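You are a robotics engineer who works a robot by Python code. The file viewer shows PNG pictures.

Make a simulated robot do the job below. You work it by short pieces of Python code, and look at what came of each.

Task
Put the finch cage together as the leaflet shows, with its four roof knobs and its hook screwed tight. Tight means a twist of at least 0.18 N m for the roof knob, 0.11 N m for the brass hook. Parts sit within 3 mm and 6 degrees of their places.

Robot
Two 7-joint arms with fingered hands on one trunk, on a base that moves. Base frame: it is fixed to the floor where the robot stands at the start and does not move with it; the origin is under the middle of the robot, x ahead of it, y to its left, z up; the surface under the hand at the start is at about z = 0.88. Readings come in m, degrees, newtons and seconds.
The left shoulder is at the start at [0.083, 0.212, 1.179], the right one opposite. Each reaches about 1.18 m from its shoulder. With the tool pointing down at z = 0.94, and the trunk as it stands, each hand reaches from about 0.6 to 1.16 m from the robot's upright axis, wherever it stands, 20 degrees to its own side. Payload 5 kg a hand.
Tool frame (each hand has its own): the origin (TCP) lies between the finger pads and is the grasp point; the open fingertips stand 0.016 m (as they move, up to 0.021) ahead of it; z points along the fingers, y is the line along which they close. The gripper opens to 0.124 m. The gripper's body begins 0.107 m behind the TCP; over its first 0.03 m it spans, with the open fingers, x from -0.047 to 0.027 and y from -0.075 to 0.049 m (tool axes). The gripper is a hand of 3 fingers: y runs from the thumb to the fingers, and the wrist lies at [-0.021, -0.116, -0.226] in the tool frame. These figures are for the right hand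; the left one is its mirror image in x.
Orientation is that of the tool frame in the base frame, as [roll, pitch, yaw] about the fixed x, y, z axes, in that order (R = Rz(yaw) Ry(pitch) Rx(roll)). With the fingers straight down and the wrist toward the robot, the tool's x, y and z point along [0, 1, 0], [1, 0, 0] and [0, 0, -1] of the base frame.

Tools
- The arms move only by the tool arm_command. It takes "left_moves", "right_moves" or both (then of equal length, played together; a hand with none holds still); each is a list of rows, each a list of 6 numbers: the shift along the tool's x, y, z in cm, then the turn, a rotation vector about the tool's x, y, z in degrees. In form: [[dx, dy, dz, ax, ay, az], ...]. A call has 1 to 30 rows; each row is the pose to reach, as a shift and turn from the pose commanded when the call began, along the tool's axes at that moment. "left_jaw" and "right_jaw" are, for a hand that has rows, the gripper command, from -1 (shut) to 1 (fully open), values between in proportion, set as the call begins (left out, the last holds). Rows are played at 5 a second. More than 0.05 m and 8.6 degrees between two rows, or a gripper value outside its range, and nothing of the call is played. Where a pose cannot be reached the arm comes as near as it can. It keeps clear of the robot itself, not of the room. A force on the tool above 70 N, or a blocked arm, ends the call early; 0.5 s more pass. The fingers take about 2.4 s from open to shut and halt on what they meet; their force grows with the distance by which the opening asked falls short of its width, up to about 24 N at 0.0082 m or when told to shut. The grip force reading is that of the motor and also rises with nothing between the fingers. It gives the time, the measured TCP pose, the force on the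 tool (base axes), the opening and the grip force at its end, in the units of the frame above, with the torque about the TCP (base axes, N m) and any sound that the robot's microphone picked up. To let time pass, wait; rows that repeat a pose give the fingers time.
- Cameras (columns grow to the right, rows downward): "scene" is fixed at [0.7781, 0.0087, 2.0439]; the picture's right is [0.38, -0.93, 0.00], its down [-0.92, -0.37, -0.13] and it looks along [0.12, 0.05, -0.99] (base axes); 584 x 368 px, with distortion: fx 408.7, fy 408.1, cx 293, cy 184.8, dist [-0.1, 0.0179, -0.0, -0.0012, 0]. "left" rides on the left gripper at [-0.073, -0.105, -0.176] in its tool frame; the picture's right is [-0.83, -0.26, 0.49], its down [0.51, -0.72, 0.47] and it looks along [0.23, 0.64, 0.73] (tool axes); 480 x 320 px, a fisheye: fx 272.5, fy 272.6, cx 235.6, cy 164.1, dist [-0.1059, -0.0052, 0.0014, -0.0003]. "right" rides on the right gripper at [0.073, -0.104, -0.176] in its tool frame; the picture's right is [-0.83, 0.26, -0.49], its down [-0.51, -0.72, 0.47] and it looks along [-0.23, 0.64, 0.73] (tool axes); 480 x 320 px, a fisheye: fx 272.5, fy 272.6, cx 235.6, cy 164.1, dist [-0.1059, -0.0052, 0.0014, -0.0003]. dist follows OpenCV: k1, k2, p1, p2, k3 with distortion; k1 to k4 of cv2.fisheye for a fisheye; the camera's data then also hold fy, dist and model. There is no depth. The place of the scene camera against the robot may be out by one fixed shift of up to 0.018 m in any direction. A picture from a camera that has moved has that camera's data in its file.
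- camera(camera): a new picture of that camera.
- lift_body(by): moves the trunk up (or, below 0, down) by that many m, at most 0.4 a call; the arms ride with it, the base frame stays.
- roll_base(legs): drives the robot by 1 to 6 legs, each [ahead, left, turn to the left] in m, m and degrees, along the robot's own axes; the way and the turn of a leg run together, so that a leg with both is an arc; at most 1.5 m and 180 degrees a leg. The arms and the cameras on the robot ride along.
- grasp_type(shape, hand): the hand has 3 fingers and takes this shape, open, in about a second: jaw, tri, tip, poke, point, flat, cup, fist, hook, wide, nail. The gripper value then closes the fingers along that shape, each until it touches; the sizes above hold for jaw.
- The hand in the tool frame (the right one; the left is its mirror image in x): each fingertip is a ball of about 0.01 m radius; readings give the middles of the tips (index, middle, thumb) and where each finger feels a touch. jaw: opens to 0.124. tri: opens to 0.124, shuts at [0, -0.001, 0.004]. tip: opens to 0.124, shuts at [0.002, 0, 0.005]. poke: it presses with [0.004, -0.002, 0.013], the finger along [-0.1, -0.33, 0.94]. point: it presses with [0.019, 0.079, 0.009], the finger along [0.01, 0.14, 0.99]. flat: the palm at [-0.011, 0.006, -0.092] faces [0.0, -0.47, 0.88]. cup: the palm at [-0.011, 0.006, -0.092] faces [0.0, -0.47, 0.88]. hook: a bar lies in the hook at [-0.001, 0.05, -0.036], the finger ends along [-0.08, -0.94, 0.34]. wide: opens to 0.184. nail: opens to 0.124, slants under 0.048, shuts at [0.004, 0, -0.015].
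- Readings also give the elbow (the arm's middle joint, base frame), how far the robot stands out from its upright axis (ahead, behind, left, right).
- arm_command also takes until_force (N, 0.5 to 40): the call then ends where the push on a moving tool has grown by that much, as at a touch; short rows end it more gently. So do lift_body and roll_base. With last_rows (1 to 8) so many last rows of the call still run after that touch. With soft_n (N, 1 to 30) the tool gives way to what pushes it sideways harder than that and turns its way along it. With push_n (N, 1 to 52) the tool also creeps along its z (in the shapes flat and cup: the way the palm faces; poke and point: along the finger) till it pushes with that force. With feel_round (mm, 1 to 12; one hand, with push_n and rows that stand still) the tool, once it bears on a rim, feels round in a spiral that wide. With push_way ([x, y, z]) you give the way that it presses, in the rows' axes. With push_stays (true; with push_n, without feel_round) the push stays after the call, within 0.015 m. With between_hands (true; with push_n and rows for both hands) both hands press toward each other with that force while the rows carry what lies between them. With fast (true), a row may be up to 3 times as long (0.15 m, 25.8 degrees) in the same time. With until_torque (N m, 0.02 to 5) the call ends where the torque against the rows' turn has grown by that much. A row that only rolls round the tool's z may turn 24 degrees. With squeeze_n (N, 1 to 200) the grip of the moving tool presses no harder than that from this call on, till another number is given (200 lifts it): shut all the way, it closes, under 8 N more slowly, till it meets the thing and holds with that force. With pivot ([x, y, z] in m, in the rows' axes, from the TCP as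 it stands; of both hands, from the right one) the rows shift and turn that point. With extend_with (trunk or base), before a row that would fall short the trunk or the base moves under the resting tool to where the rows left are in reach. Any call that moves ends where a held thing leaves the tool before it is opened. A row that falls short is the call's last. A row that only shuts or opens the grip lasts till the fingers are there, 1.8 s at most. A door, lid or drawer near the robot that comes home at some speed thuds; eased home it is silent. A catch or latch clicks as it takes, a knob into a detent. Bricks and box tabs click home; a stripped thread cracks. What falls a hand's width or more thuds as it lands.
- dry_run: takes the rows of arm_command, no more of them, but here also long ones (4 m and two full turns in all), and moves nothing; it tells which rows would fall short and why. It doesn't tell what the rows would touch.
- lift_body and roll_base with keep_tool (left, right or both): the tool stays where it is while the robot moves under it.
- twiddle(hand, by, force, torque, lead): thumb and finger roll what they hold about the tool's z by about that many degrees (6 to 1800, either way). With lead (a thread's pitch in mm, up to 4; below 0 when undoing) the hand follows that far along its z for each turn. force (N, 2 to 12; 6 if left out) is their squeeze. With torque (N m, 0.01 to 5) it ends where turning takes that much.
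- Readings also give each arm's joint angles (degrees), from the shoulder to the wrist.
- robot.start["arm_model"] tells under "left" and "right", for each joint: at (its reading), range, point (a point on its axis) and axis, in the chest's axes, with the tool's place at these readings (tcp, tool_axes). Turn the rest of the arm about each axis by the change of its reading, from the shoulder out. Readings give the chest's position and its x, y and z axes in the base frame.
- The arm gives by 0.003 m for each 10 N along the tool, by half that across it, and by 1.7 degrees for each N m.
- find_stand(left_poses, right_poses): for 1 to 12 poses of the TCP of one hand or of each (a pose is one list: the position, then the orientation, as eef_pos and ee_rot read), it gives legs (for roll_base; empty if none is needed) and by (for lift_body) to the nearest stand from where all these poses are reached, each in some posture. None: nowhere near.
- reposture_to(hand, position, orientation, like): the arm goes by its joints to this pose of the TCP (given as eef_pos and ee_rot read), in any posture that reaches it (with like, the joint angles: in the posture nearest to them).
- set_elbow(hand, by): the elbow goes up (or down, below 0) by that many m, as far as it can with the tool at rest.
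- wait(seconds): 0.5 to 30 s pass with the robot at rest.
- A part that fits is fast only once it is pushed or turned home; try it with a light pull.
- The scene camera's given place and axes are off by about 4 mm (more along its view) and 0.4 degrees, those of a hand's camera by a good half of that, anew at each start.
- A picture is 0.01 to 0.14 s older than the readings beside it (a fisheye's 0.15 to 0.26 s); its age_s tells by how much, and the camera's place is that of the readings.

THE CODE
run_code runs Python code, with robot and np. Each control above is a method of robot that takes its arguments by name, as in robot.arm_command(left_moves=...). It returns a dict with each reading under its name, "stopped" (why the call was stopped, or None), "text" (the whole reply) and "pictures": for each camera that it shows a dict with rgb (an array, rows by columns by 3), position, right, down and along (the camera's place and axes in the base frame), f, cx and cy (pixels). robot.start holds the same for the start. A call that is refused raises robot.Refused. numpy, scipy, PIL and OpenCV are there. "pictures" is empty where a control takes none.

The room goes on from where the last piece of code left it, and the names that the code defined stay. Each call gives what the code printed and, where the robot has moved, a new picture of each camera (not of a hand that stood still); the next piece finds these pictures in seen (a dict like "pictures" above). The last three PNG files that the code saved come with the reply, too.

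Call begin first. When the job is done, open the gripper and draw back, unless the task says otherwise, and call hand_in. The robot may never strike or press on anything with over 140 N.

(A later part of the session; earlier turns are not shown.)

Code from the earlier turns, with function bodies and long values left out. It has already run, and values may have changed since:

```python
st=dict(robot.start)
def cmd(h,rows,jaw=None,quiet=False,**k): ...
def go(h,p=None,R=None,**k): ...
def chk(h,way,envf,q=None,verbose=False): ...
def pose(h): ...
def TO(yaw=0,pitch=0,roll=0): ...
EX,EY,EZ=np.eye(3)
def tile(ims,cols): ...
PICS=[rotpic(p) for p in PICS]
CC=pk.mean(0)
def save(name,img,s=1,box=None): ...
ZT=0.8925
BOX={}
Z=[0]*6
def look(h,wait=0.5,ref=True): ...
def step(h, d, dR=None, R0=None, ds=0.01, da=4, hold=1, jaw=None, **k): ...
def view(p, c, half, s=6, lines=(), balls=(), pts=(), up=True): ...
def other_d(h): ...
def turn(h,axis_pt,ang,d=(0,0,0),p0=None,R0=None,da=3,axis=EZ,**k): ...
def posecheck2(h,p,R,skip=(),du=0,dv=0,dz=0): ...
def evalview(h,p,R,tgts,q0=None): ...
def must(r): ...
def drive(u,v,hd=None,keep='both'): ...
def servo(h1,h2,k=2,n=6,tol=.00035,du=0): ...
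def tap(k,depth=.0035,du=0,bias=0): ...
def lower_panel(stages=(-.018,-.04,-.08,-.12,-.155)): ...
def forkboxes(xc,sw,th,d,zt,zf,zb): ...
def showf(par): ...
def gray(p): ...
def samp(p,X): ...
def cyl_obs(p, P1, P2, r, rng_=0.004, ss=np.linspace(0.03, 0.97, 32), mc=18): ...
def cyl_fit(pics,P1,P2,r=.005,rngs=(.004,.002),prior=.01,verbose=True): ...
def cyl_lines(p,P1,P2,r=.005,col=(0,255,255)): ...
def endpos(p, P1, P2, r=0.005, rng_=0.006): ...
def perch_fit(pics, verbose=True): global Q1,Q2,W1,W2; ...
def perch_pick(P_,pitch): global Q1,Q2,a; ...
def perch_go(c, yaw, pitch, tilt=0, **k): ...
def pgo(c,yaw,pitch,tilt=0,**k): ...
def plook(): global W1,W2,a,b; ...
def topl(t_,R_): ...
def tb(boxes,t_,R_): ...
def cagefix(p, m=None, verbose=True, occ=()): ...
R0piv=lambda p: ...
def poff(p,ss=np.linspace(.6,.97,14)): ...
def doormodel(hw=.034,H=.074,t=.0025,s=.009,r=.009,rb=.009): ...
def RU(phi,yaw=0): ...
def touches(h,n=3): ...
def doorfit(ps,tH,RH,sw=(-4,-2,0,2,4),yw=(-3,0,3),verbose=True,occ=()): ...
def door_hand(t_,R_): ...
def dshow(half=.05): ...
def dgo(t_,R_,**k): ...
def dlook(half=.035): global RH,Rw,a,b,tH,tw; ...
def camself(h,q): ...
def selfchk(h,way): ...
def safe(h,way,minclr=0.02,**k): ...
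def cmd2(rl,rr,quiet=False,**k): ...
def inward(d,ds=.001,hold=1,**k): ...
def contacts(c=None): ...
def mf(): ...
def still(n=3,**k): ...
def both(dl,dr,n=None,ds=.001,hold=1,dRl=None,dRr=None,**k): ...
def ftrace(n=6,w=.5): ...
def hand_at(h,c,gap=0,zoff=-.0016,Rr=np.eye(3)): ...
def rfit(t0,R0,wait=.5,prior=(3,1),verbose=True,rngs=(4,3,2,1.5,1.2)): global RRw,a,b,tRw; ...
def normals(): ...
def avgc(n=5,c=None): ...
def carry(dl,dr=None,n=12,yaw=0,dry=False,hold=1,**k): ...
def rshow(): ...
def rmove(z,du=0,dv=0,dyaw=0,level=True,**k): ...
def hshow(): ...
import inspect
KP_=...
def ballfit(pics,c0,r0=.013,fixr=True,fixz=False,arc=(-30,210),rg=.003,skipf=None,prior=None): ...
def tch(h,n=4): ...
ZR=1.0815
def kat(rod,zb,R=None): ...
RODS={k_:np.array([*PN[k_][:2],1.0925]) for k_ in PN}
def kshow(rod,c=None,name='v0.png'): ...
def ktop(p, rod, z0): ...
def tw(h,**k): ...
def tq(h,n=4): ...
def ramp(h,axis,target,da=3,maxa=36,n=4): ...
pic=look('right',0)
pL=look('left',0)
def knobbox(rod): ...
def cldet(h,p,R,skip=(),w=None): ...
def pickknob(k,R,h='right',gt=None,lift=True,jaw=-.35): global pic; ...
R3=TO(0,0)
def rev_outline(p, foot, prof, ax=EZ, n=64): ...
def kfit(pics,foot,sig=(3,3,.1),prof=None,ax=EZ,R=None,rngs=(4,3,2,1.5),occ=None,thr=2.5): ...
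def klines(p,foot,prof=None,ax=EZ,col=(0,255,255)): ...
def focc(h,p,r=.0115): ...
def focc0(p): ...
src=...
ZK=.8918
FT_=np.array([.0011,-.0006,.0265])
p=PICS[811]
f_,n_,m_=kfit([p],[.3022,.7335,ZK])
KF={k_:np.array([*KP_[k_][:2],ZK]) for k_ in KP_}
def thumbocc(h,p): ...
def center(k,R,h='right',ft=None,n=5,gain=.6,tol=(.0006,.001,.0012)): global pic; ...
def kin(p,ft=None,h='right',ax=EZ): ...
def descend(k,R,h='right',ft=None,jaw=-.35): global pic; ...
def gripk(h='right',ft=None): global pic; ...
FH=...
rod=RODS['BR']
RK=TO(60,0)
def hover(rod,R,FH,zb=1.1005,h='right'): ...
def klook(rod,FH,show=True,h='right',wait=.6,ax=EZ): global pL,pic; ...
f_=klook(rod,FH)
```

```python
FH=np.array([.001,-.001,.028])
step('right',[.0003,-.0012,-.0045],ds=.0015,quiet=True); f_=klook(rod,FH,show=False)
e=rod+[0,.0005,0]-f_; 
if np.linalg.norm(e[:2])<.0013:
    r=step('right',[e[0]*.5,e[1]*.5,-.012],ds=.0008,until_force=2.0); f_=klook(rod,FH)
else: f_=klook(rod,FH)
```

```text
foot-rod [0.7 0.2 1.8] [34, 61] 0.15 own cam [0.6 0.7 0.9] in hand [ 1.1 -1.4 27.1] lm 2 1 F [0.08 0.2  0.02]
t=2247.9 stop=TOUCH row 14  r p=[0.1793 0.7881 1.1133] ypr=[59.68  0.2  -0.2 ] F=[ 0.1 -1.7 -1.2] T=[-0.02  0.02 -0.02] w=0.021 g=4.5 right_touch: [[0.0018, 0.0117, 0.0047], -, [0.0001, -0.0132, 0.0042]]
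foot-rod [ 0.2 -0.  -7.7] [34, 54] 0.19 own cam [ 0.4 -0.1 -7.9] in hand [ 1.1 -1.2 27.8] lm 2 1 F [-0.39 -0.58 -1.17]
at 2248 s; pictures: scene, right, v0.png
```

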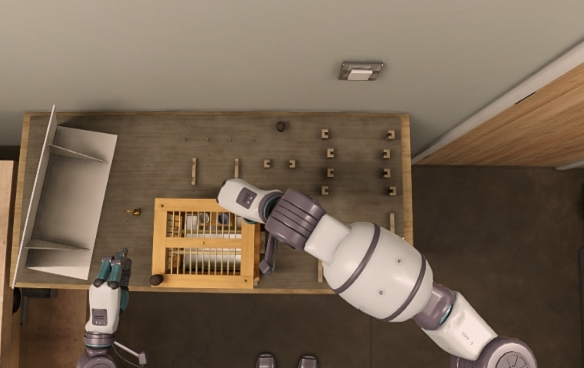

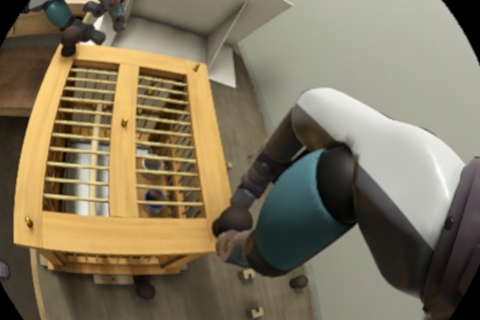

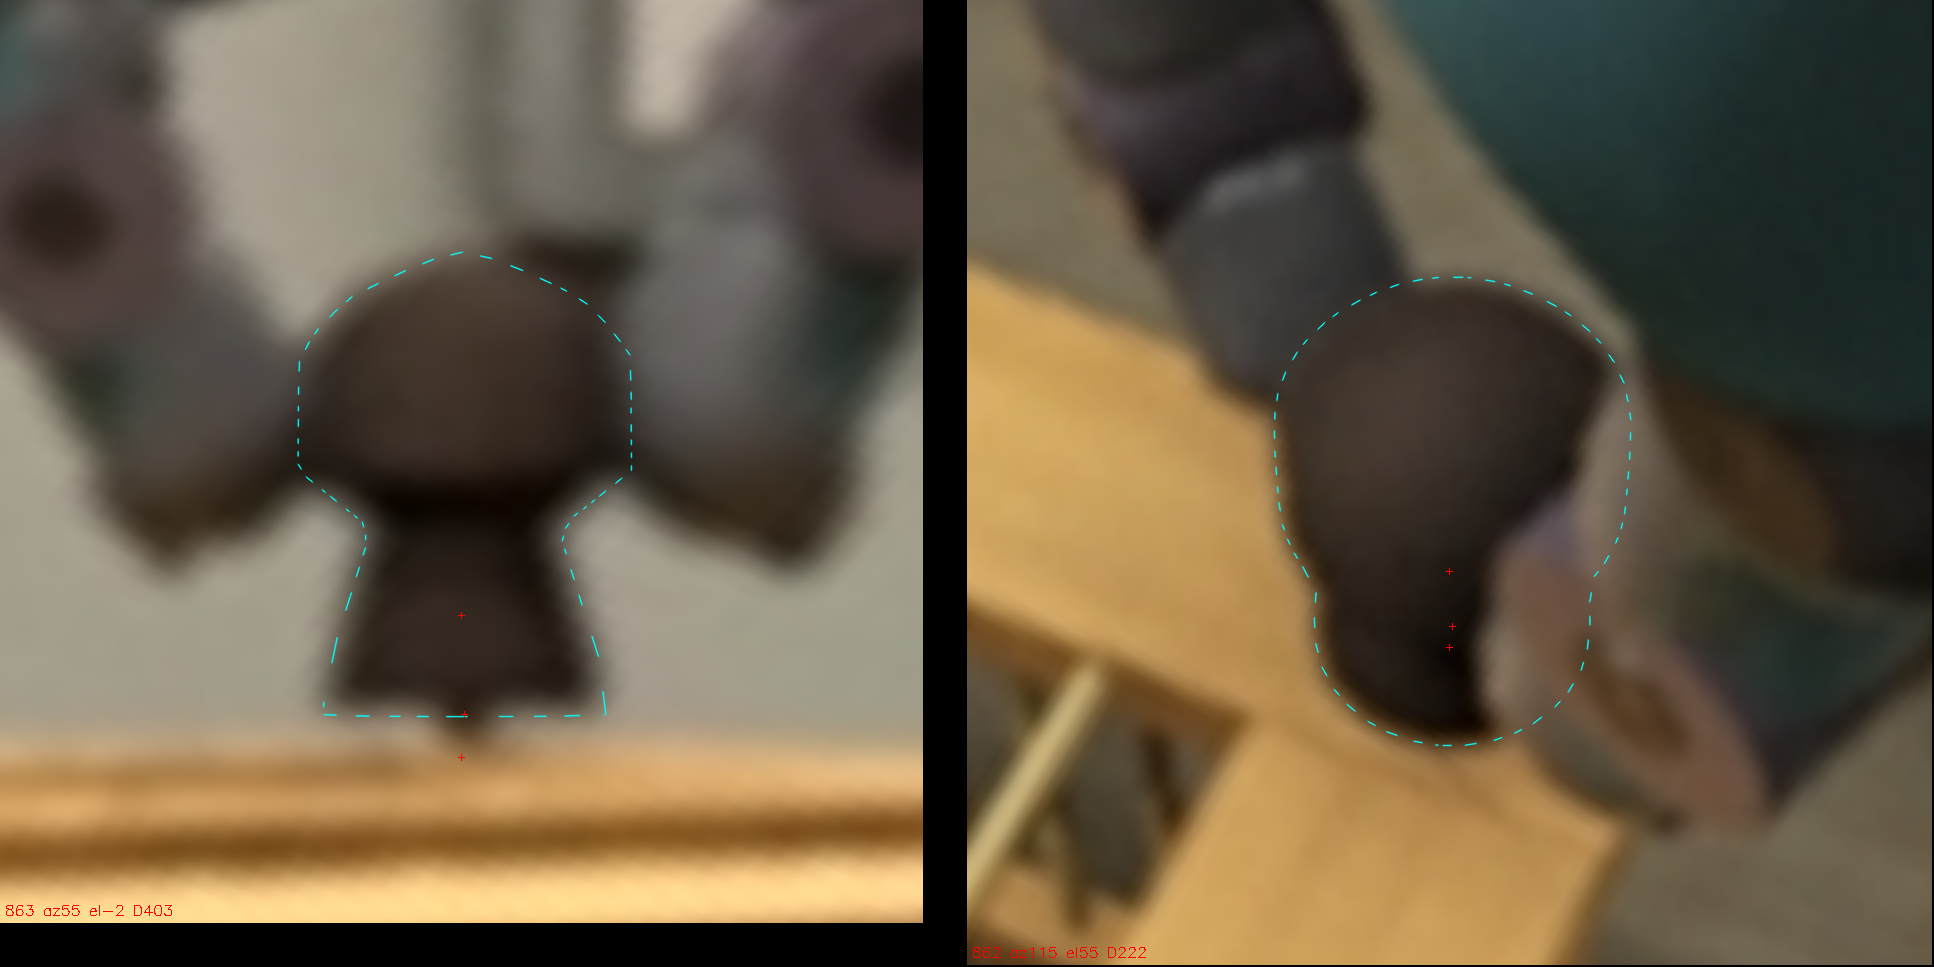

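```python
r=tw('right',by=360,force=5,torque=.08,lead=1.0); f_=klook(rod,FH,show=False)
r=tw('right',by=800,force=6,torque=.08,lead=1.0); f_=klook(rod,FH)
```

```text
t 2269.0 None ['right_wrist_force: [-0.2, 0.5, 0.2]', 'right_ft_torque: [-0.02, 0.01, -0.02]', 'right_gripper_width: 0.0251', 'right_grip_force: 0.1'] ['fingers rolled: 358.0', 'strokes: 10'] [59.68  0.1  -0.2 ] [0.1793 0.7879 1.1117]
foot-rod [ 0.4 -0.  -9.1] [45, 59] 0.28 own cam [ 0.7 -0.3 -9. ] in hand [ 1.4 -1.2 28.1] lm 3 1 F [-0.07 -0.09  0.29]
t 2313.7 the twist at the wrist rose to the torque asked for ['right_wrist_force: [0.1, -0.9, -1.4]', 'right_ft_torque: [-0.02, 0.01, 0.0]', 'right_gripper_width: 0.0442', 'right_grip_force: 0.0'] ['fingers rolled: 635.0', 'strokes: 16', 'stopped: the twist at the wrist rose to the torque asked for'] [60.48  0.    0.4 ] [0.1805 0.7873 1.1107]
foot-rod [  0.7   0.3 -11.5] [55, 52] 0.27 own cam [  0.8   0.1 -12. ] in hand [ 0.8 -1.  27.6] lm 2 1 F [ 0.11 -0.22 -0.26]
at 2314 s; pictures: scene, right, v0.png
```

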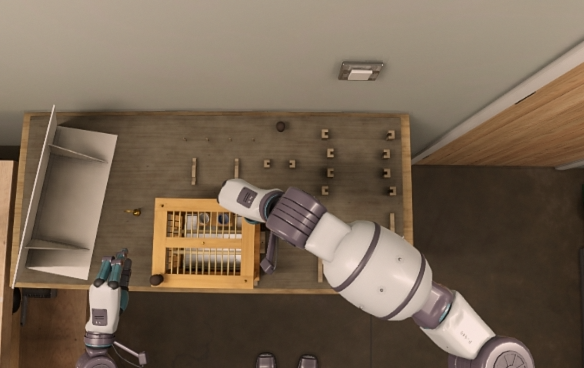

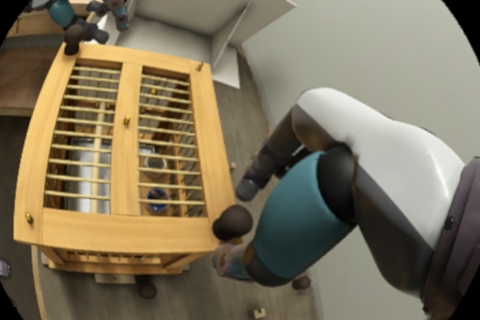

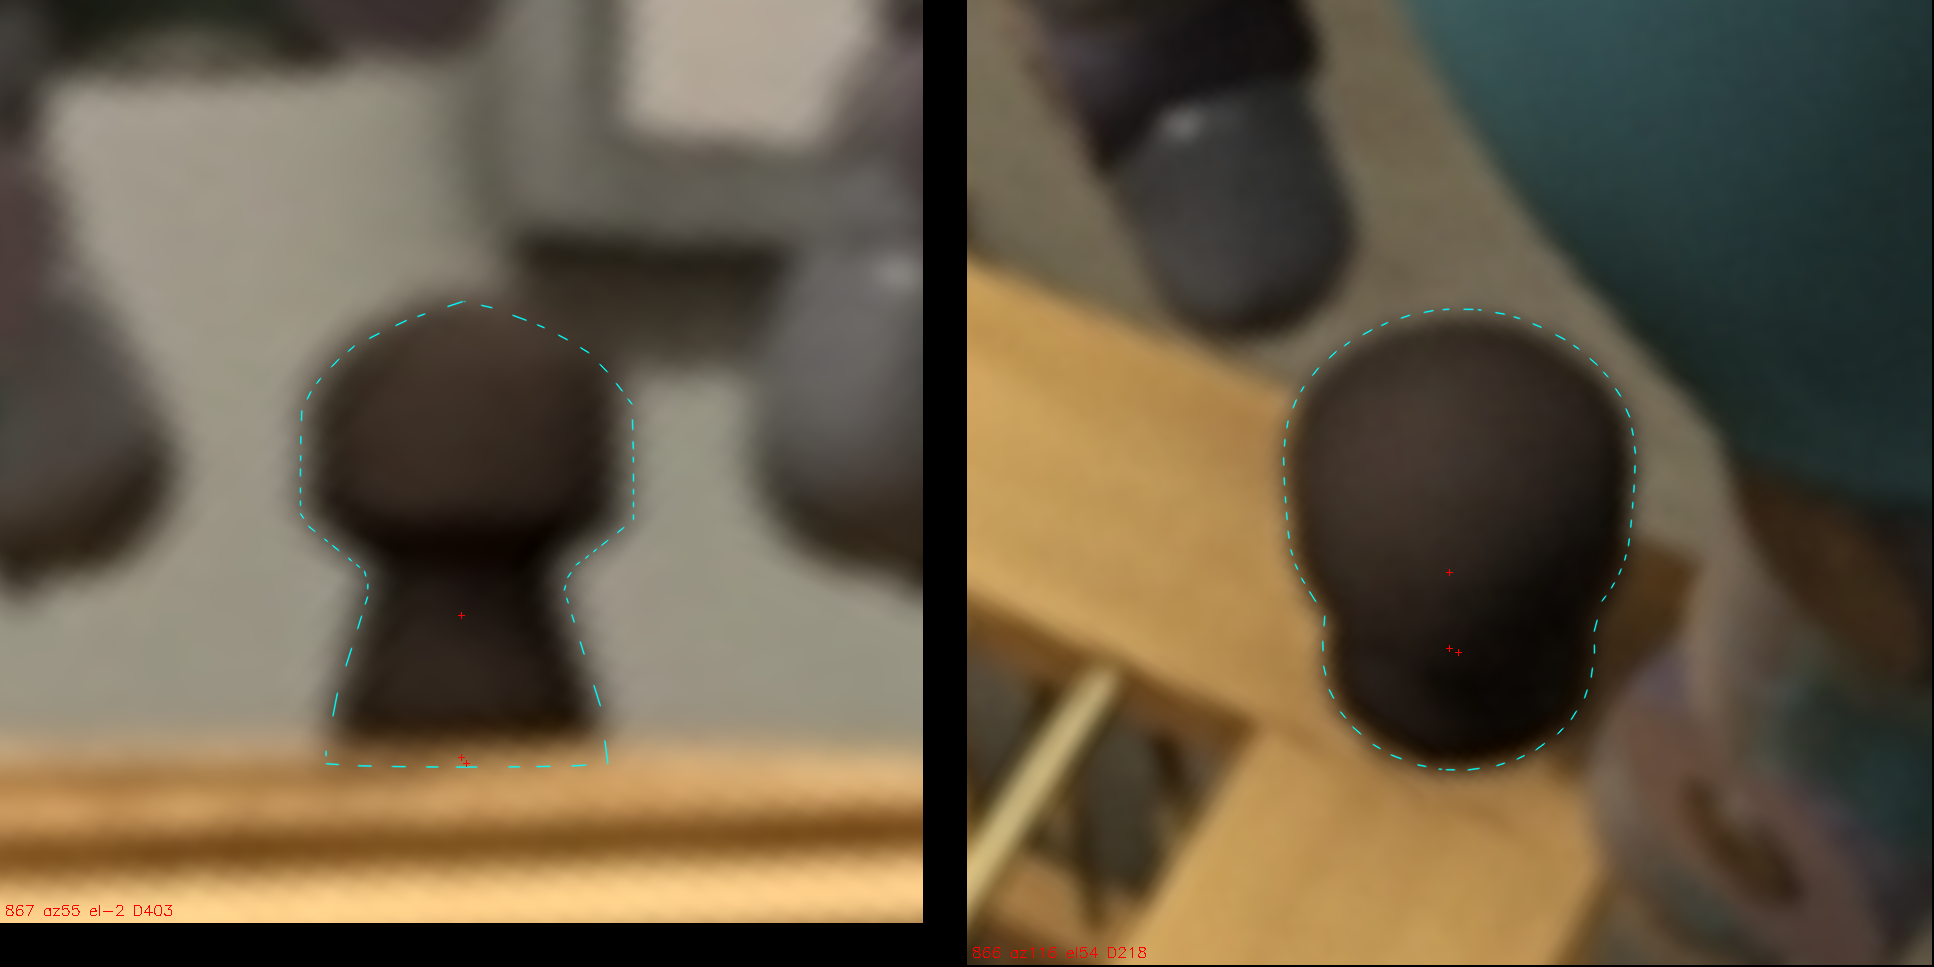

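```python
def tighten(rod,target=.25,maxa=75,h='right',sq=20,da=4):
    ax=np.array([*rod[:2],1.105])
    cmd(h,[Z]*3,jaw=-1,squeeze_n=sq)
    tot,Tz=ramp(h,ax,target,da=da,maxa=maxa)
    T_,F_=tq(h,8); print('held',T_.round(3),F_.round(1))
    turn(h,ax,7,da=2.5,quiet=True); T2,F_=tq(h,2); print('eased',T2.round(3))
    cmd(h,[Z]*3,jaw=-.25,quiet=True); return T_[2]
print(chk('right',[(pose('right')[0],TO(y_,0)) for y_ in(30,0,-20)],other_d('right')), selfchk('right',[(pose('right')[0],TO(y_,0)) for y_ in(30,0,-20)])[0].min())
print(tighten(f_)); f_=klook(rod,FH)
```

```text
((np.float64(0.011), 0), np.float64(0.0), array([ 91.,  13., -83.,  89.,  45., -95.,  90.])) 0.076
t=2316.6 stop=None r p=[0.1802 0.7874 1.1102] ypr=[60.38  0.1   0.4 ] F=[0.6 1.5 0.5] T=[ 0.05 -0.02 -0.02] w=0.0227 g=20.5 left_mean force: [0.0, 0.1, -0.13] | right_mean force: [0.28, 0.38, 0.05] | right_touch: [[0.0007, 0.012, 0.0046], -, [0.001, -0.0132, 0.003]]
start [ 0.024  0.015 -0.008] [-0.3  1.7  0.3] [[0.0011, 0.0121, 0.005], None, [0.0009, -0.0135, 0.0031]] 20.2
4 Tz 0.07 F [0.  0.3 0.4] yaw 56.58 tips [[3.0, 19.0, 5.0], [-0.0, -21.0, 3.0]] g 20.4   
8 Tz 0.139 F [0.5 1.1 0.2] yaw 52.78 tips [[3.0, 19.0, 5.0], [-1.0, -21.0, 3.0]] g 19.9   
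12 Tz 0.136 F [2.1 0.5 0.4] yaw 48.78 tips [[3.0, 19.0, 5.0], [1.0, -21.0, 4.0]] g 19.8   
16 Tz 0.17 F [2.6 1.6 1. ] yaw 44.78 tips [[3.0, 18.0, 5.0], [3.0, -21.0, 4.0]] g 19.7   
20 Tz 0.117 F [2.4 2.6 0. ] yaw 40.98 tips [[3.0, 19.0, 5.0], [2.0, -21.0, 2.0]] g 19.6   
24 Tz 0.14 F [-0.8  0.2 -0.4] yaw 36.88 tips [[3.0, 19.0, 5.0], [2.0, -21.0, 2.0]] g 20.4   
28 Tz 0.145 F [0.  0.2 0.1] yaw 32.98 tips [[3.0, 19.0, 5.0], [2.0, -22.0, 3.0]] g 20.1   
32 Tz 0.157 F [-0.3 -0.   0.6] yaw 28.98 tips [[3.0, 19.0, 5.0], [2.0, -22.0, 3.0]] g 19.9   
36 Tz 0.177 F [-0.2  0.1 -0. ] yaw 24.88 tips [[3.0, 17.0, 5.0], [2.0, -22.0, 3.0]] g 19.5   
40 Tz 0.172 F [2.  0.2 0.2] yaw 21.18 tips [[3.0, 17.0, 5.0], [2.0, -22.0, 3.0]] g 20.1   
44 Tz 0.195 F [0.6 0.4 0.4] yaw 16.88 tips [[3.0, 17.0, 5.0], [2.0, -20.0, 3.0]] g 20.4   
48 Tz 0.167 F [ 2.5  0.3 -0.2] yaw 12.88 tips [[3.0, 17.0, 5.0], [2.0, -20.0, 3.0]] g 20.1   
52 Tz 0.194 F [ 2.8 -0.2 -0.3] yaw 9.08 tips [[3.0, 17.0, 5.0], [2.0, -20.0, 3.0]] g 19.7   
56 Tz 0.195 F [ 3.3 -0.2 -0.1] yaw 4.98 tips [[3.0, 17.0, 5.0], [2.0, -20.0, 3.0]] g 19.5   
60 Tz 0.192 F [ 2.7 -0.3 -0.4] yaw 0.88 tips [[3.0, 17.0, 5.0], [2.0, -20.0, 3.0]] g 20.0   
64 Tz 0.22 F [ 1.  -0.1 -0.3] yaw -2.92 tips [[3.0, 17.0, 5.0], [2.0, -20.0, 3.0]] g 20.5   
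68 Tz 0.219 F [-0.2 -2.6  0. ] yaw -6.92 tips [[3.0, 17.0, 5.0], [2.0, -22.0, 3.0]] g 20.5   
72 Tz 0.217 F [ 0.6 -0.1 -0.1] yaw -10.82 tips [[3.0, 17.0, 5.0], [2.0, -21.0, 4.0]] g 19.9   
76 Tz 0.219 F [ 1.9  0.2 -0. ] yaw -14.82 tips [[3.0, 17.0, 5.0], [2.0, -21.0, 4.0]] g 20.2   
held [ 0.024 -0.003  0.216] [ 2.1 -0.8  0. ]
eased [-0.011 -0.028  0.12 ]
0.21624999999999997
foot-rod [ -0.1  -0.1 -10.6] [59, 43] 0.13 own cam [ -0.2  -0.2 -10.4] in hand [-0.1 -1.8 28.2] lm 0 1 F [ 0.1  -0.32 -0.03]
at 2365 s; pictures: scene, right, v0.png
```

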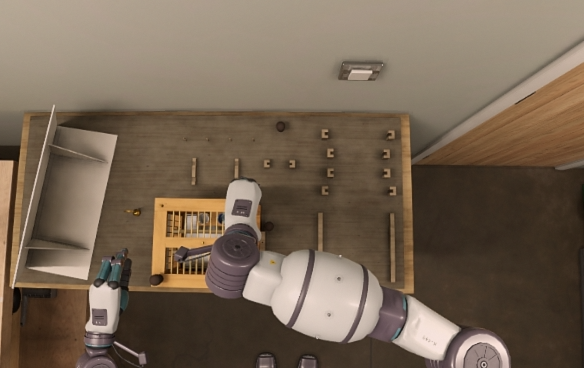

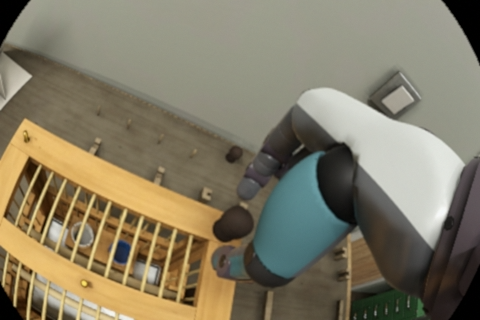

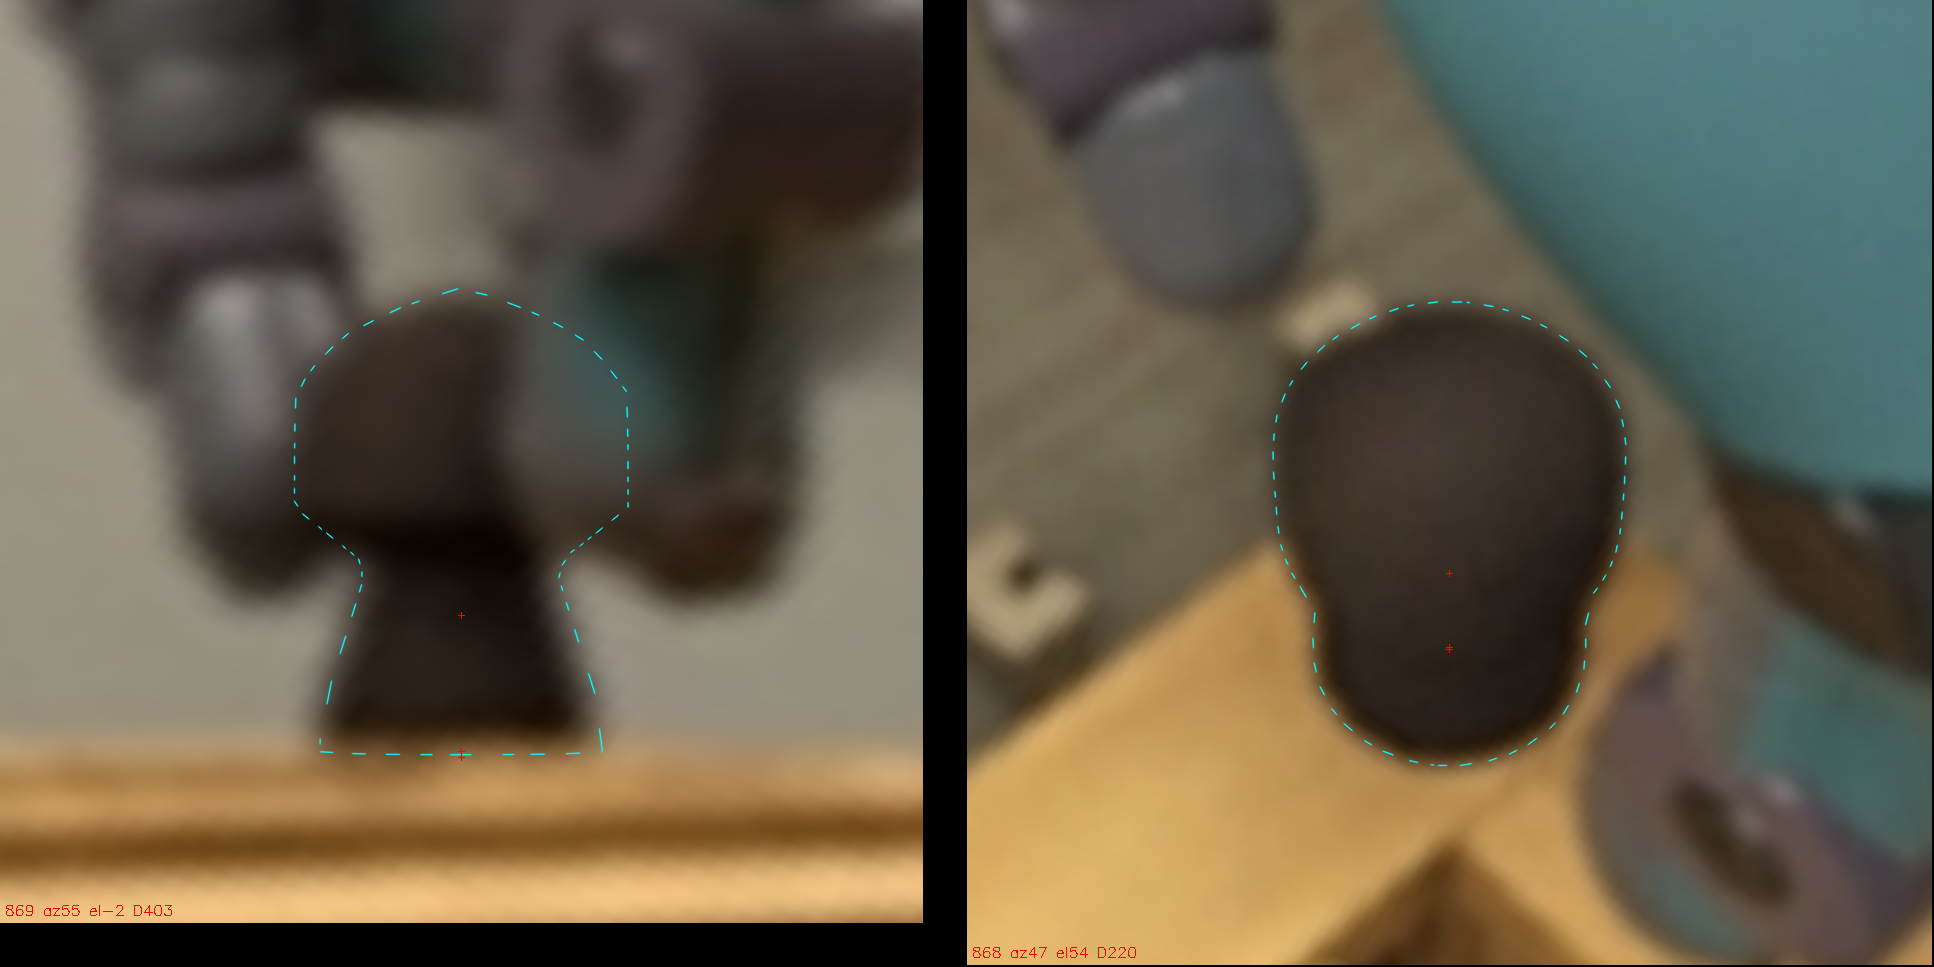

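```python
def recenter(f,R,h='right',ft=None,n=4):
    global pic
    ft=np.array([.0011,-.0008,.0275]) if ft is None else ft
    KF['x']=np.array([f[0],f[1],ZR]); p_=KF['x']-R@ft
    must(go(h,p_,R,quiet=True,da=5)); return center('x',R,h,ft=ft,n=n,tol=(.0008,.001,.0015))
recenter(rod,TO(55,0))
print(tighten(KF['x'],target=.255,maxa=56)); f_=klook(rod,FH)
```

```text
err [-0.5 -0.4 -0.4] [60] 0.12 [0.1783 0.7882 1.0815]
t=2371.3 stop=None r p=[0.1781 0.7867 1.1084] ypr=[54.78  0.1   0.2 ] F=[-0.5  0.6 -0.8] T=[0.03 0.01 0.  ] w=0.0226 g=19.2 left_mean force: [0.04, -0.09, -0.09] | right_mean force: [0.12, -0.02, 0.02] | right_touch: [[0.0026, 0.0119, 0.0048], -, [0.0001, -0.0125, 0.0037]]
start [ 0.004 -0.004 -0.02 ] [ 0.4 -0.5  0.2] [[0.0022, 0.0123, 0.0049], None, [-0.0005, -0.013, 0.0025]] 19.9
4 Tz 0.057 F [-0.4 -0.8  0.4] yaw 51.18 tips [[2.0, 18.0, 5.0], [-2.0, -21.0, 3.0]] g 19.8   
8 Tz 0.096 F [0.8 0.8 0.3] yaw 47.18 tips [[4.0, 19.0, 6.0], [-2.0, -21.0, 3.0]] g 20.2   
12 Tz 0.244 F [0.6 0.5 0.6] yaw 43.48 tips [[3.0, 18.0, 5.0], [-2.0, -21.0, 3.0]] g 20.0   
16 Tz 0.271 F [2.7 1.3 0.1] yaw 39.48 tips [[3.0, 19.0, 5.0], [-0.0, -21.0, 3.0]] g 20.5   
held [0.011 0.025 0.269] [3.2 1.2 0.2]
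eased [-0.006 -0.003  0.225]
0.26875
foot-rod [ -0.1   0.3 -11.3] [54, 53] 0.23 own cam [ -0.2   1.2 -13.2] in hand [ 0.9 -2.4 26.1] lm 2 1 F [-0.12  0.24 -0.15]
at 2388 s; pictures: scene, right, v0.png
```

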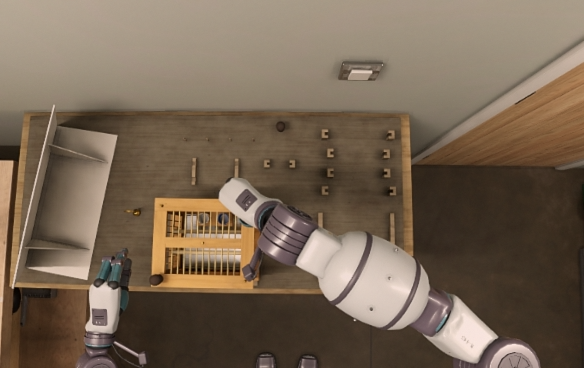

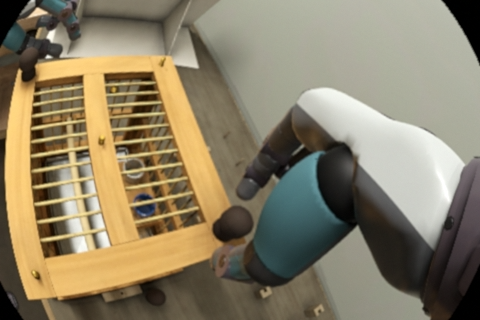

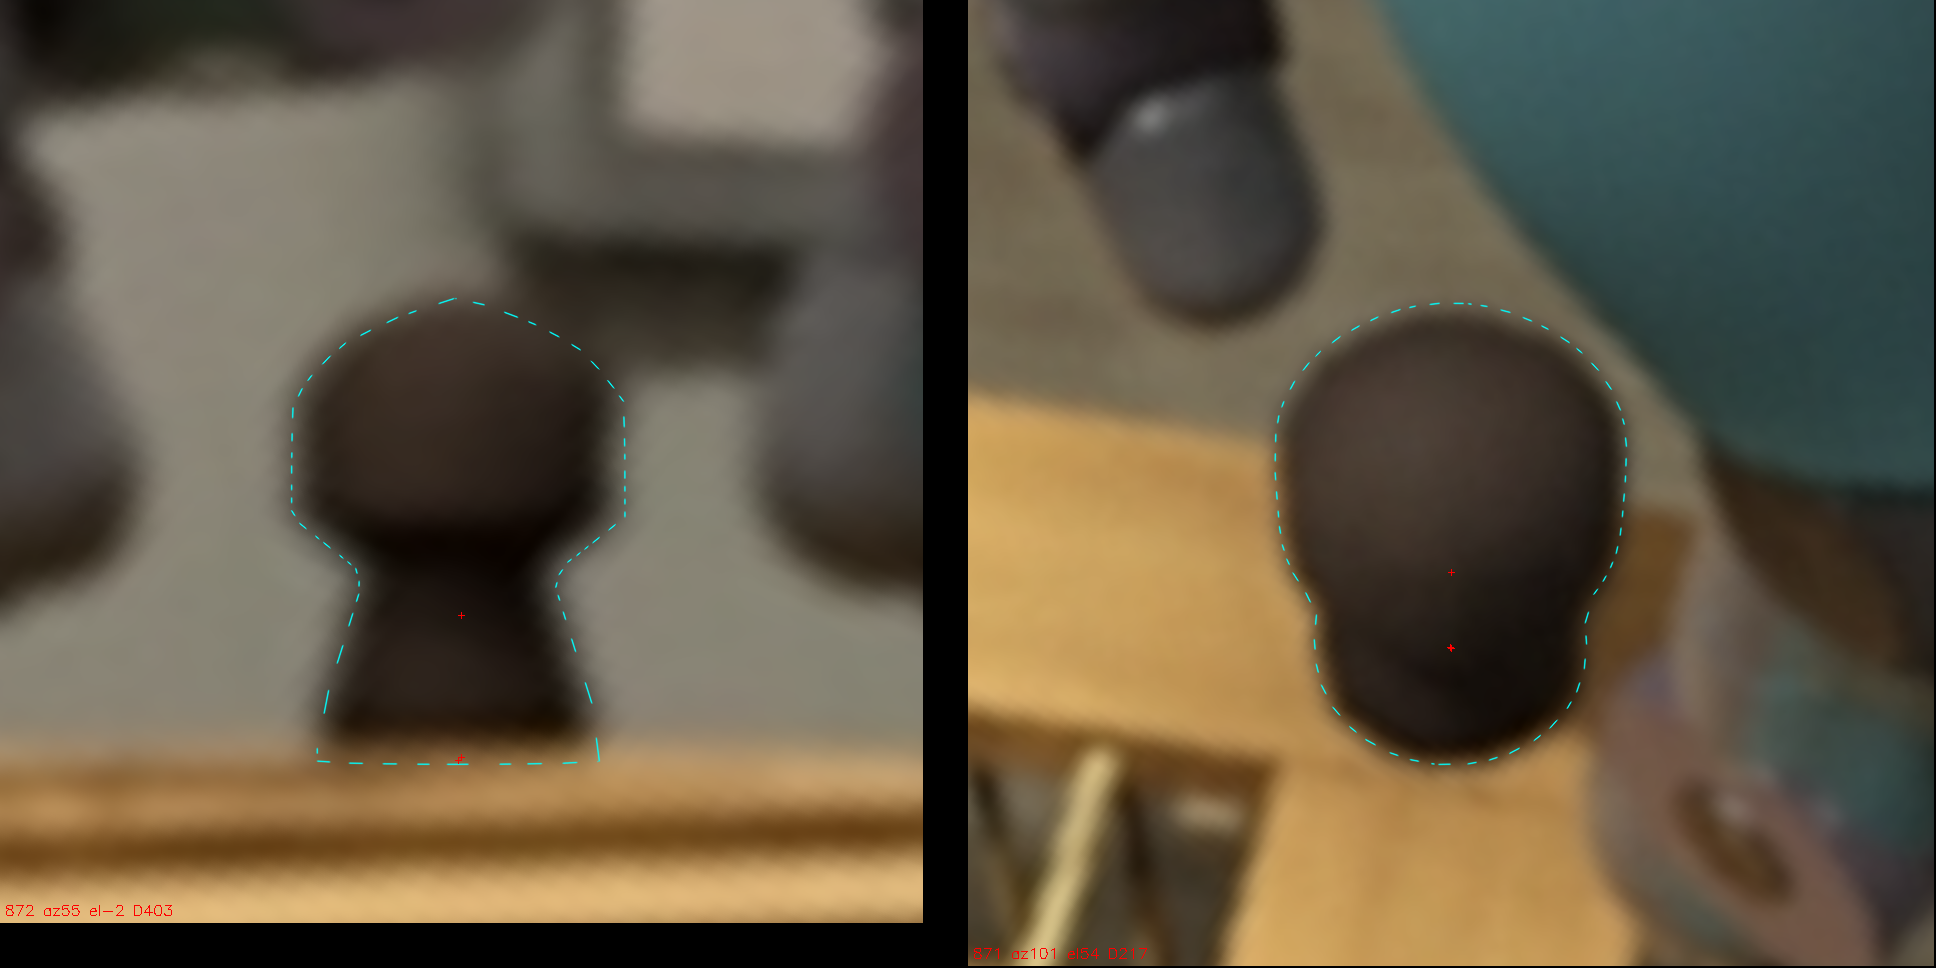

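```python
def ramp(h,axis,target,da=4,maxa=36,n=4,cap=None,need=3):
    cap=cap or target*1.3; tot=0; T0,F_=tq(h,n); hist=[]; axis=np.array(axis,float)
    while tot<maxa:
        d=np.clip(F_*[1,1,0]*.00015,-.0005,.0005)
        r=turn(h,axis,-da,d=d,da=da/2,quiet=True); tot+=da; T_,F_=tq(h,n); p_=pose(h)[0]
        Tz=T_[2]+np.cross(p_-axis,F_)[2]; hist.append(Tz)
        print(f'{tot}:{Tz:.3f}(F{np.linalg.norm(F_[:2]):.1f})',end=' '); 
        if 'sound' in r['text']: print([l for l in r['text'].split('\n') if 'sound' in l])
        if r['stopped'] or Tz>cap or (len(hist)>=need and min(hist[-need:])>=target*.95 and np.mean(hist[-need:])>=target): break
    print(); return tot,Tz
def tighten(rod,target=.25,maxa=75,h='right',sq=20,da=4):
    ax=np.array([*rod[:2],1.105])
    cmd(h,[Z]*3,jaw=-1,squeeze_n=sq,quiet=True)
    tot,Tz=ramp(h,ax,target,da=da,maxa=maxa)
    T_,F_=tq(h,8); print('held',T_.round(3),F_.round(1),st.get(h+'_touch'))
    turn(h,ax,7,da=2.5,quiet=True); T2,F_=tq(h,2); print('eased',T2.round(3))
    cmd(h,[Z]*3,jaw=-.25,quiet=True); return round(T_[2],3)
recenter(rod,TO(55,0))
print(tighten(KF['x'],target=.25,maxa=48)); f_=klook(rod,FH)
```

```text
err [ 0.1 -1.2  0.5] [63] 0.11 [0.1778 0.788  1.0815]
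err [-0.1  0.1  0.1] [64] 0.24 [0.178  0.7881 1.0815]
4:-0.006(F0.9) 8:0.105(F0.4) 12:0.245(F0.3) 16:0.300(F0.5) 20:0.280(F0.3) 
held [0.016 0.041 0.302] [-0.2  0.1 -0. ] [[0.002, 0.0124, 0.0051], None, [0.0005, -0.0132, 0.0038]]
eased [-0.039  0.01   0.11 ]
0.302
foot-rod [ -0.5  -0.1 -10.9] [61, 58] 0.13 own cam [ -0.6   0.4 -11.6] in hand [ 0.6 -1.1 27.3] lm 2 1 F [-0.04 -0.4   0.01]
at 2412 s; pictures: scene, right, v0.png
```

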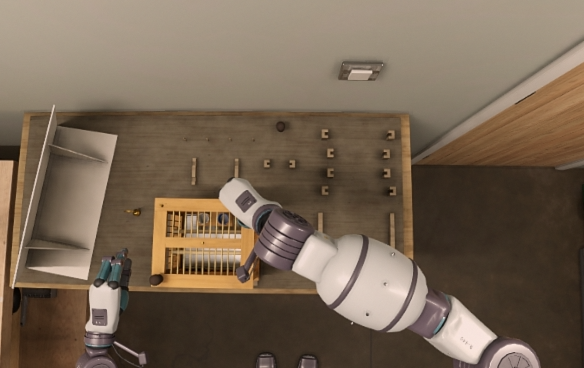

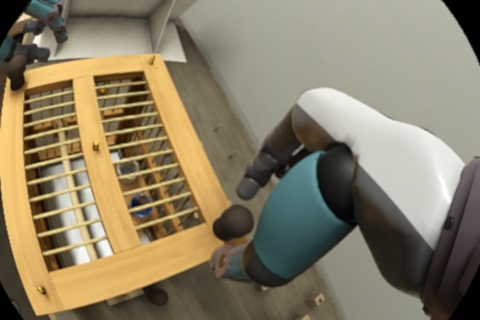

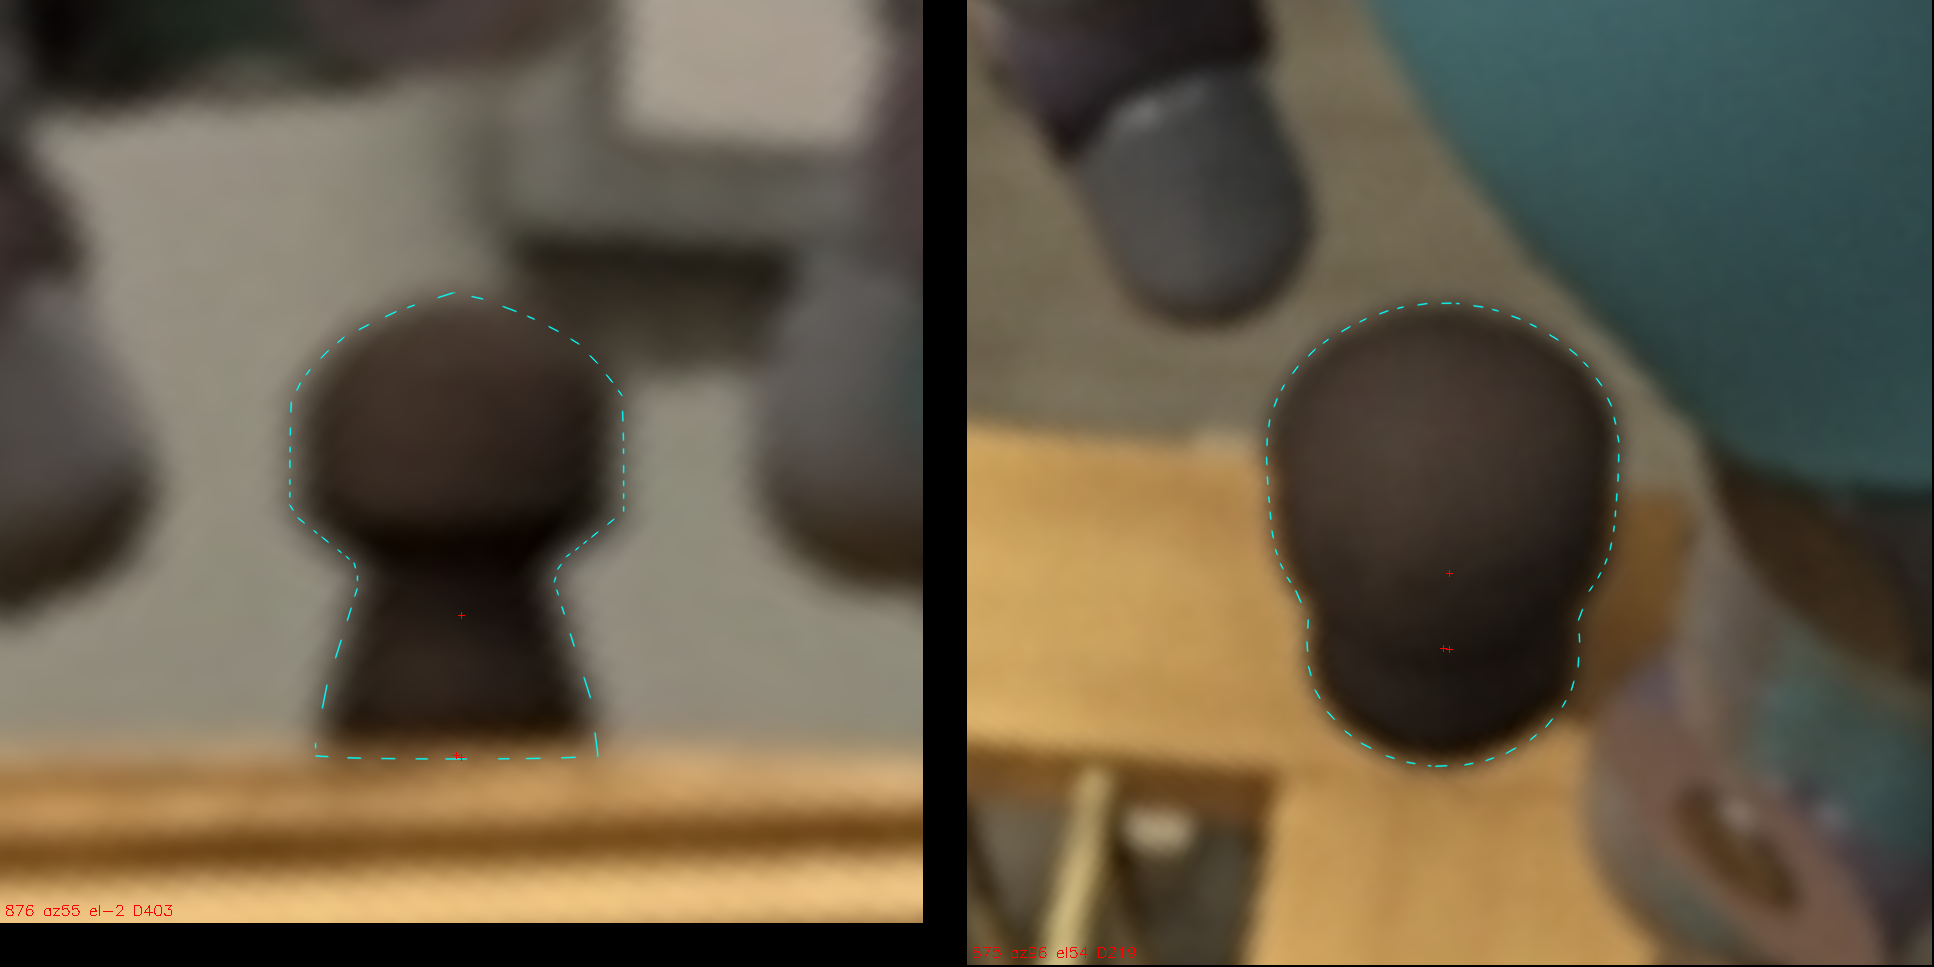

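```python
must(step('right',[0,0,.06],ds=.015,quiet=True)); BOX['knBR']=knobbox(RODS['BR'])
PC=np.array([.0011,-.0006,.0045]); HP=.022
def kpose(foot,R): return np.array(foot)+[0,0,HP]-R@PC
for y_,ro_ in[(50,-20),(60,-20),(60,-30),(75,-25),(90,-25),(75,-35)]:
    R_=TO(y_,0,ro_); p_=kpose(KF['k4'],R_); print(y_,ro_,cldet('right',p_,R_,('k4',),.04))
    for dv_ in(0,.06): posecheck2('right',p_,R_,skip=('k4',),dv=dv_)
for y_,ro_ in[(0,15),(0,20),(0,25),(-10,20),(10,20)]:
    R_=TO(y_,0,ro_); p_=kpose(KF['k1'],R_); print(y_,ro_,cldet('right',p_,R_,('k1',),.04)); posecheck2('right',p_,R_,skip=('k1',))
```

```text
50 -20 [10 46 11  6 45 14 38 67 76 88 97 48]
right [0.249 1.028 0.918] [ 50.   0. -20.] 0 0 [ 79.  -3. -66.  23.  63. -40. -36.] e0 clr 0.005@3 [ 84.  -2. -91.  23.  86. -35. -33.] e0 clr 0.005@3
right [0.249 1.028 0.918] [ 50.   0. -20.] 0 0.06 [ 74.  10. -70.  52.  51. -46. -15.] e0 clr 0.005@3 [  87.   11. -100.   52.   70.  -34.   -5.] e0 clr 0.005@3
60 -20 [10 47 11 14 45 21 42 66 72 81 98 74]
right [0.249 1.028 0.918] [ 60.   0. -20.] 0 0 [ 81.  -6. -61.  13.  75. -41. -61.] e0 clr 0.013@3 [ 83.  -5. -83.  14.  98. -38. -60.] e0 clr 0.013@3
right [0.249 1.028 0.918] [ 60.   0. -20.] 0 0.06 [ 74.  10. -69.  50.  62. -45. -33.] e0 clr 0.013@3 [ 86.  11. -97.  50.  83. -33. -27.] e0 clr 0.013@3
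60 -30 [ 10  56  11  19  42  33  58  86  75 106  81  59]
right [0.248 1.027 0.918] [ 60.   0. -30.] 0 0 [ 77.   3. -71.  36.  60. -36. -39.] e0 clr 0.018@3 [ 85.   4. -98.  36.  82. -28. -34.] e0 clr 0.018@3
right [0.248 1.027 0.918] [ 60.   0. -30.] 0 0.06 [ 74.  12. -74.  57.  48. -41. -22.] e0 clr 0.018@3 [  88.   13. -105.   57.   62.  -28.   -6.] e0 clr 0.018@3
75 -25 [ 10  52  11  28  44  37  54  72  71  81  89 112]
right [0.249 1.027 0.918] [ 75.   0. -25.] 0 0 [ 81.  -7. -58.   9.  86. -44. -88.] e0 clr 0.028@3 [ 83.  -6. -78.   9. 107. -42. -88.] e0 clr 0.028@3
right [0.249 1.027 0.918] [ 75.   0. -25.] 0 0.06 [ 74.  11. -68.  49.  74. -44. -57.] e0 clr 0.028@3 [ 84.  12. -93.  49.  95. -33. -55.] e0 clr 0.028@3
90 -25 [ 10  52  11  33  44  46  56  63  59  64  57 139]
right [0.249 1.027 0.918] [ 90.   0. -25.] 0 0 [  82.   -8.  -56.    4.   95.  -53. -108.] e31 clr 0.026@3 [  83.   -7.  -71.    4.  111.  -53. -109.] e30 clr 0.026@3
right [0.249 1.027 0.918] [ 90.   0. -25.] 0 0.06 [ 74.   8. -63.  40.  87. -52. -84.] e0 clr 0.033@3 [ 81.  10. -83.  40. 107. -44. -86.] e0 clr 0.033@3
75 -35 [ 10  62  11  30  40  50  72  94  71 109 103 106]
right [0.248 1.026 0.918] [ 75.   0. -35.] 0 0 [ 76.   5. -70.  37.  76. -34. -67.] e0 clr 0.030@3 [ 83.   6. -94.  37.  98. -26. -67.] e0 clr 0.030@3
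right [0.248 1.026 0.918] [ 75.   0. -35.] 0 0.06 [ 74.  15. -75.  58.  63. -34. -46.] e0 clr 0.030@3 [  90.   14. -109.   58.   82.  -19.  -35.] e0 clr 0.030@3
0 15 [ 2 57  3 21 34 25 38 40 37 54 58 10]
right [0.224 0.747 0.918] [-0.  0. 15.] 0 0 [ 57.  25. -64.  98.  27. -69.  67.] e0 clr 0.010@11 [ 84.  29. -99.  98.  36. -55.  92.] e0 clr 0.010@11
0 20 [ 2 61  3 24 38 32 47 53 45 68 73 17]
right [0.224 0.747 0.918] [-0.  0. 20.] 0 0 [ 55.  26. -62.  98.  29. -64.  67.] e0 clr 0.017@11 [ 82.  31. -97.  98.  36. -50.  93.] e0 clr 0.017@11
0 25 [ 2 60  3 27 39 39 56 65 52 82 88 28]
right [0.225 0.747 0.917] [-0.  0. 25.] 0 0 [ 53.  27. -60.  98.  31. -60.  67.] e0 clr 0.027@3 [ 79.  32. -95.  98.  35. -46.  94.] e0 clr 0.027@3
-10 20 [ 7 60  0 31 31 37 47 46 36 54 53 11]
right [0.224 0.747 0.918] [-10.   0.  20.] 0 0 [ 55.  25. -63.  99.  22. -71.  79.] e0 clr 0.011@11 [ 82.  29. -98.  99.  31. -59. 105.] e0 clr 0.012@11
10 20 [-2 61  7 16 41 26 44 59 53 80 91 30]
right [0.224 0.748 0.918] [10. -0. 20.] 0 0 [ 56.  27. -61.  96.  38. -59.  54.] e0 clr 0.016@3 [ 81.  31. -97.  96.  43. -43.  78.] e0 clr 0.016@3
at 2413 s; pictures: scene, right
```

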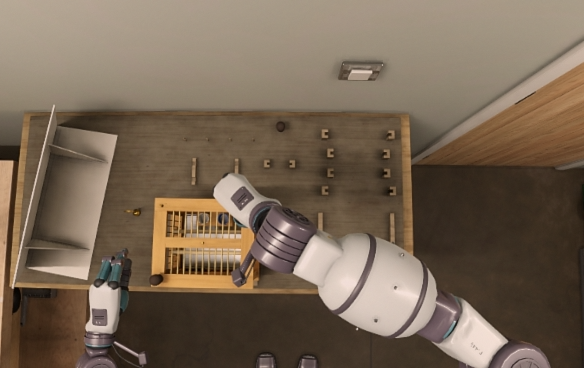

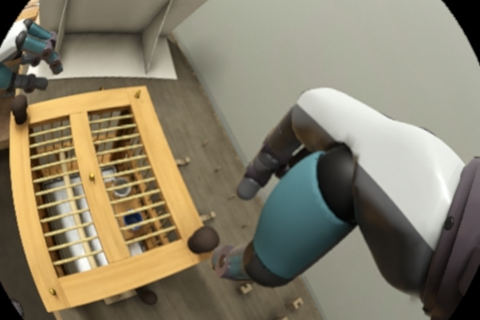

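```python
TGs=[RODS['FR'],RODS['BL'],[CC[0],CC[1],1.09]]
for p_,R_ in [((-.10,.66,1.07),TO(-20,52)),((-.10,.68,1.07),TO(-20,52)),((-.10,.68,1.08),TO(-18,55)),((-.09,.68,1.08),TO(-22,55))]:
    evalview('left',p_,R_,TGs)
r=safe('left',[((-.10,.68,1.075),TO(-20,53))],minclr=.02)
R1=TO(8,0,25); FT1=PC+R1.T@[0,0,-HP]; p1=kpose(KF['k1'],R1); print(FT1)
up=np.array([.012,0,.045])
must(safe('right',[([.33,.77,1.16],TO(25,0,10)),(p1+[.08,0,.10],R1),(p1+up,R1)],minclr=.015,jaw=-.35))
pic=look('right',.6); c,n_,m_=kfit([pic],KF['k1'],occ=thumbocc('right',pic)); print(c,n_,m_,pic['nlm'])
save('v0.png',view(pic,c+[0,0,.03],.07,6,klines(pic,c),balls=[(c+[0,0,HP]+R1@[0,s_*.031,0],.0105) for s_ in(1,-1)]))
```

```text
left [-0.1   0.66  1.07] [-20.  52.  -0.] [ 74.  88. -99. 120. -74. -33. 149.] e0 clr 0.042@0 px[434.  61.] az32 el1 d0.328 px[270. 164.] az77 el1 d0.351 px[357. 113.] az55 el1 d0.313
left [-0.1   0.68  1.07] [-20.  52.  -0.] [ 74.  86. -99. 118. -73. -32. 149.] e0 clr 0.042@0 px[443.  55.] az29 el1 d0.318 px[273. 162.] az76 el1 d0.332 px[365. 109.] az53 el1 d0.297
left [-0.1   0.68  1.08] [-18.  55.  -0.] [ 74.  86. -99. 118. -72. -37. 148.] e0 clr 0.043@0 px[452.  62.] az30 el1 d0.312 px[283. 172.] az78 el1 d0.331 px[375. 118.] az54 el1 d0.294
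left [-0.09  0.68  1.08] [-22.  55.  -0.] [ 74.  86. -99. 117. -79. -34. 154.] e0 clr 0.032@0 px[442.  69.] az29 el1 d0.316 px[270. 179.] az77 el0 d0.332 px[363. 126.] az54 el1 d0.297
t=2414.6 stop=None l p=[-0.1014  0.679   1.075 ] ypr=[-20.25  52.8    0.17] F=[-0.  -0.1  0.5] T=[-0.04 -0.01 -0.03] w=0.018 g=0.2 
   clr plan (np.float64(0.042), 0) now (np.float64(0.042), 0) q [73.2, 86.5, -97.5, 117.7, -74.4, -32.8, 150.4]
[-0.0082 -0.0006  0.0244]
t=2418.0 stop=None r p=[0.2353 0.7462 0.9631] ypr=[ 8.07 -0.18 25.3 ] F=[-0.3  0.1  0.1] T=[-0.01  0.04  0.  ] w=0.0372 g=0.1 
   clr plan (np.float64(0.027), 0) now (np.float64(0.024), 0) q [70.4, 34.3, -78.0, 98.8, 45.9, -49.6, 68.7]
[0.2219 0.7459 0.8918] [28] 0.1 1
at 2419 s; pictures: scene, right, left, v0.png
```

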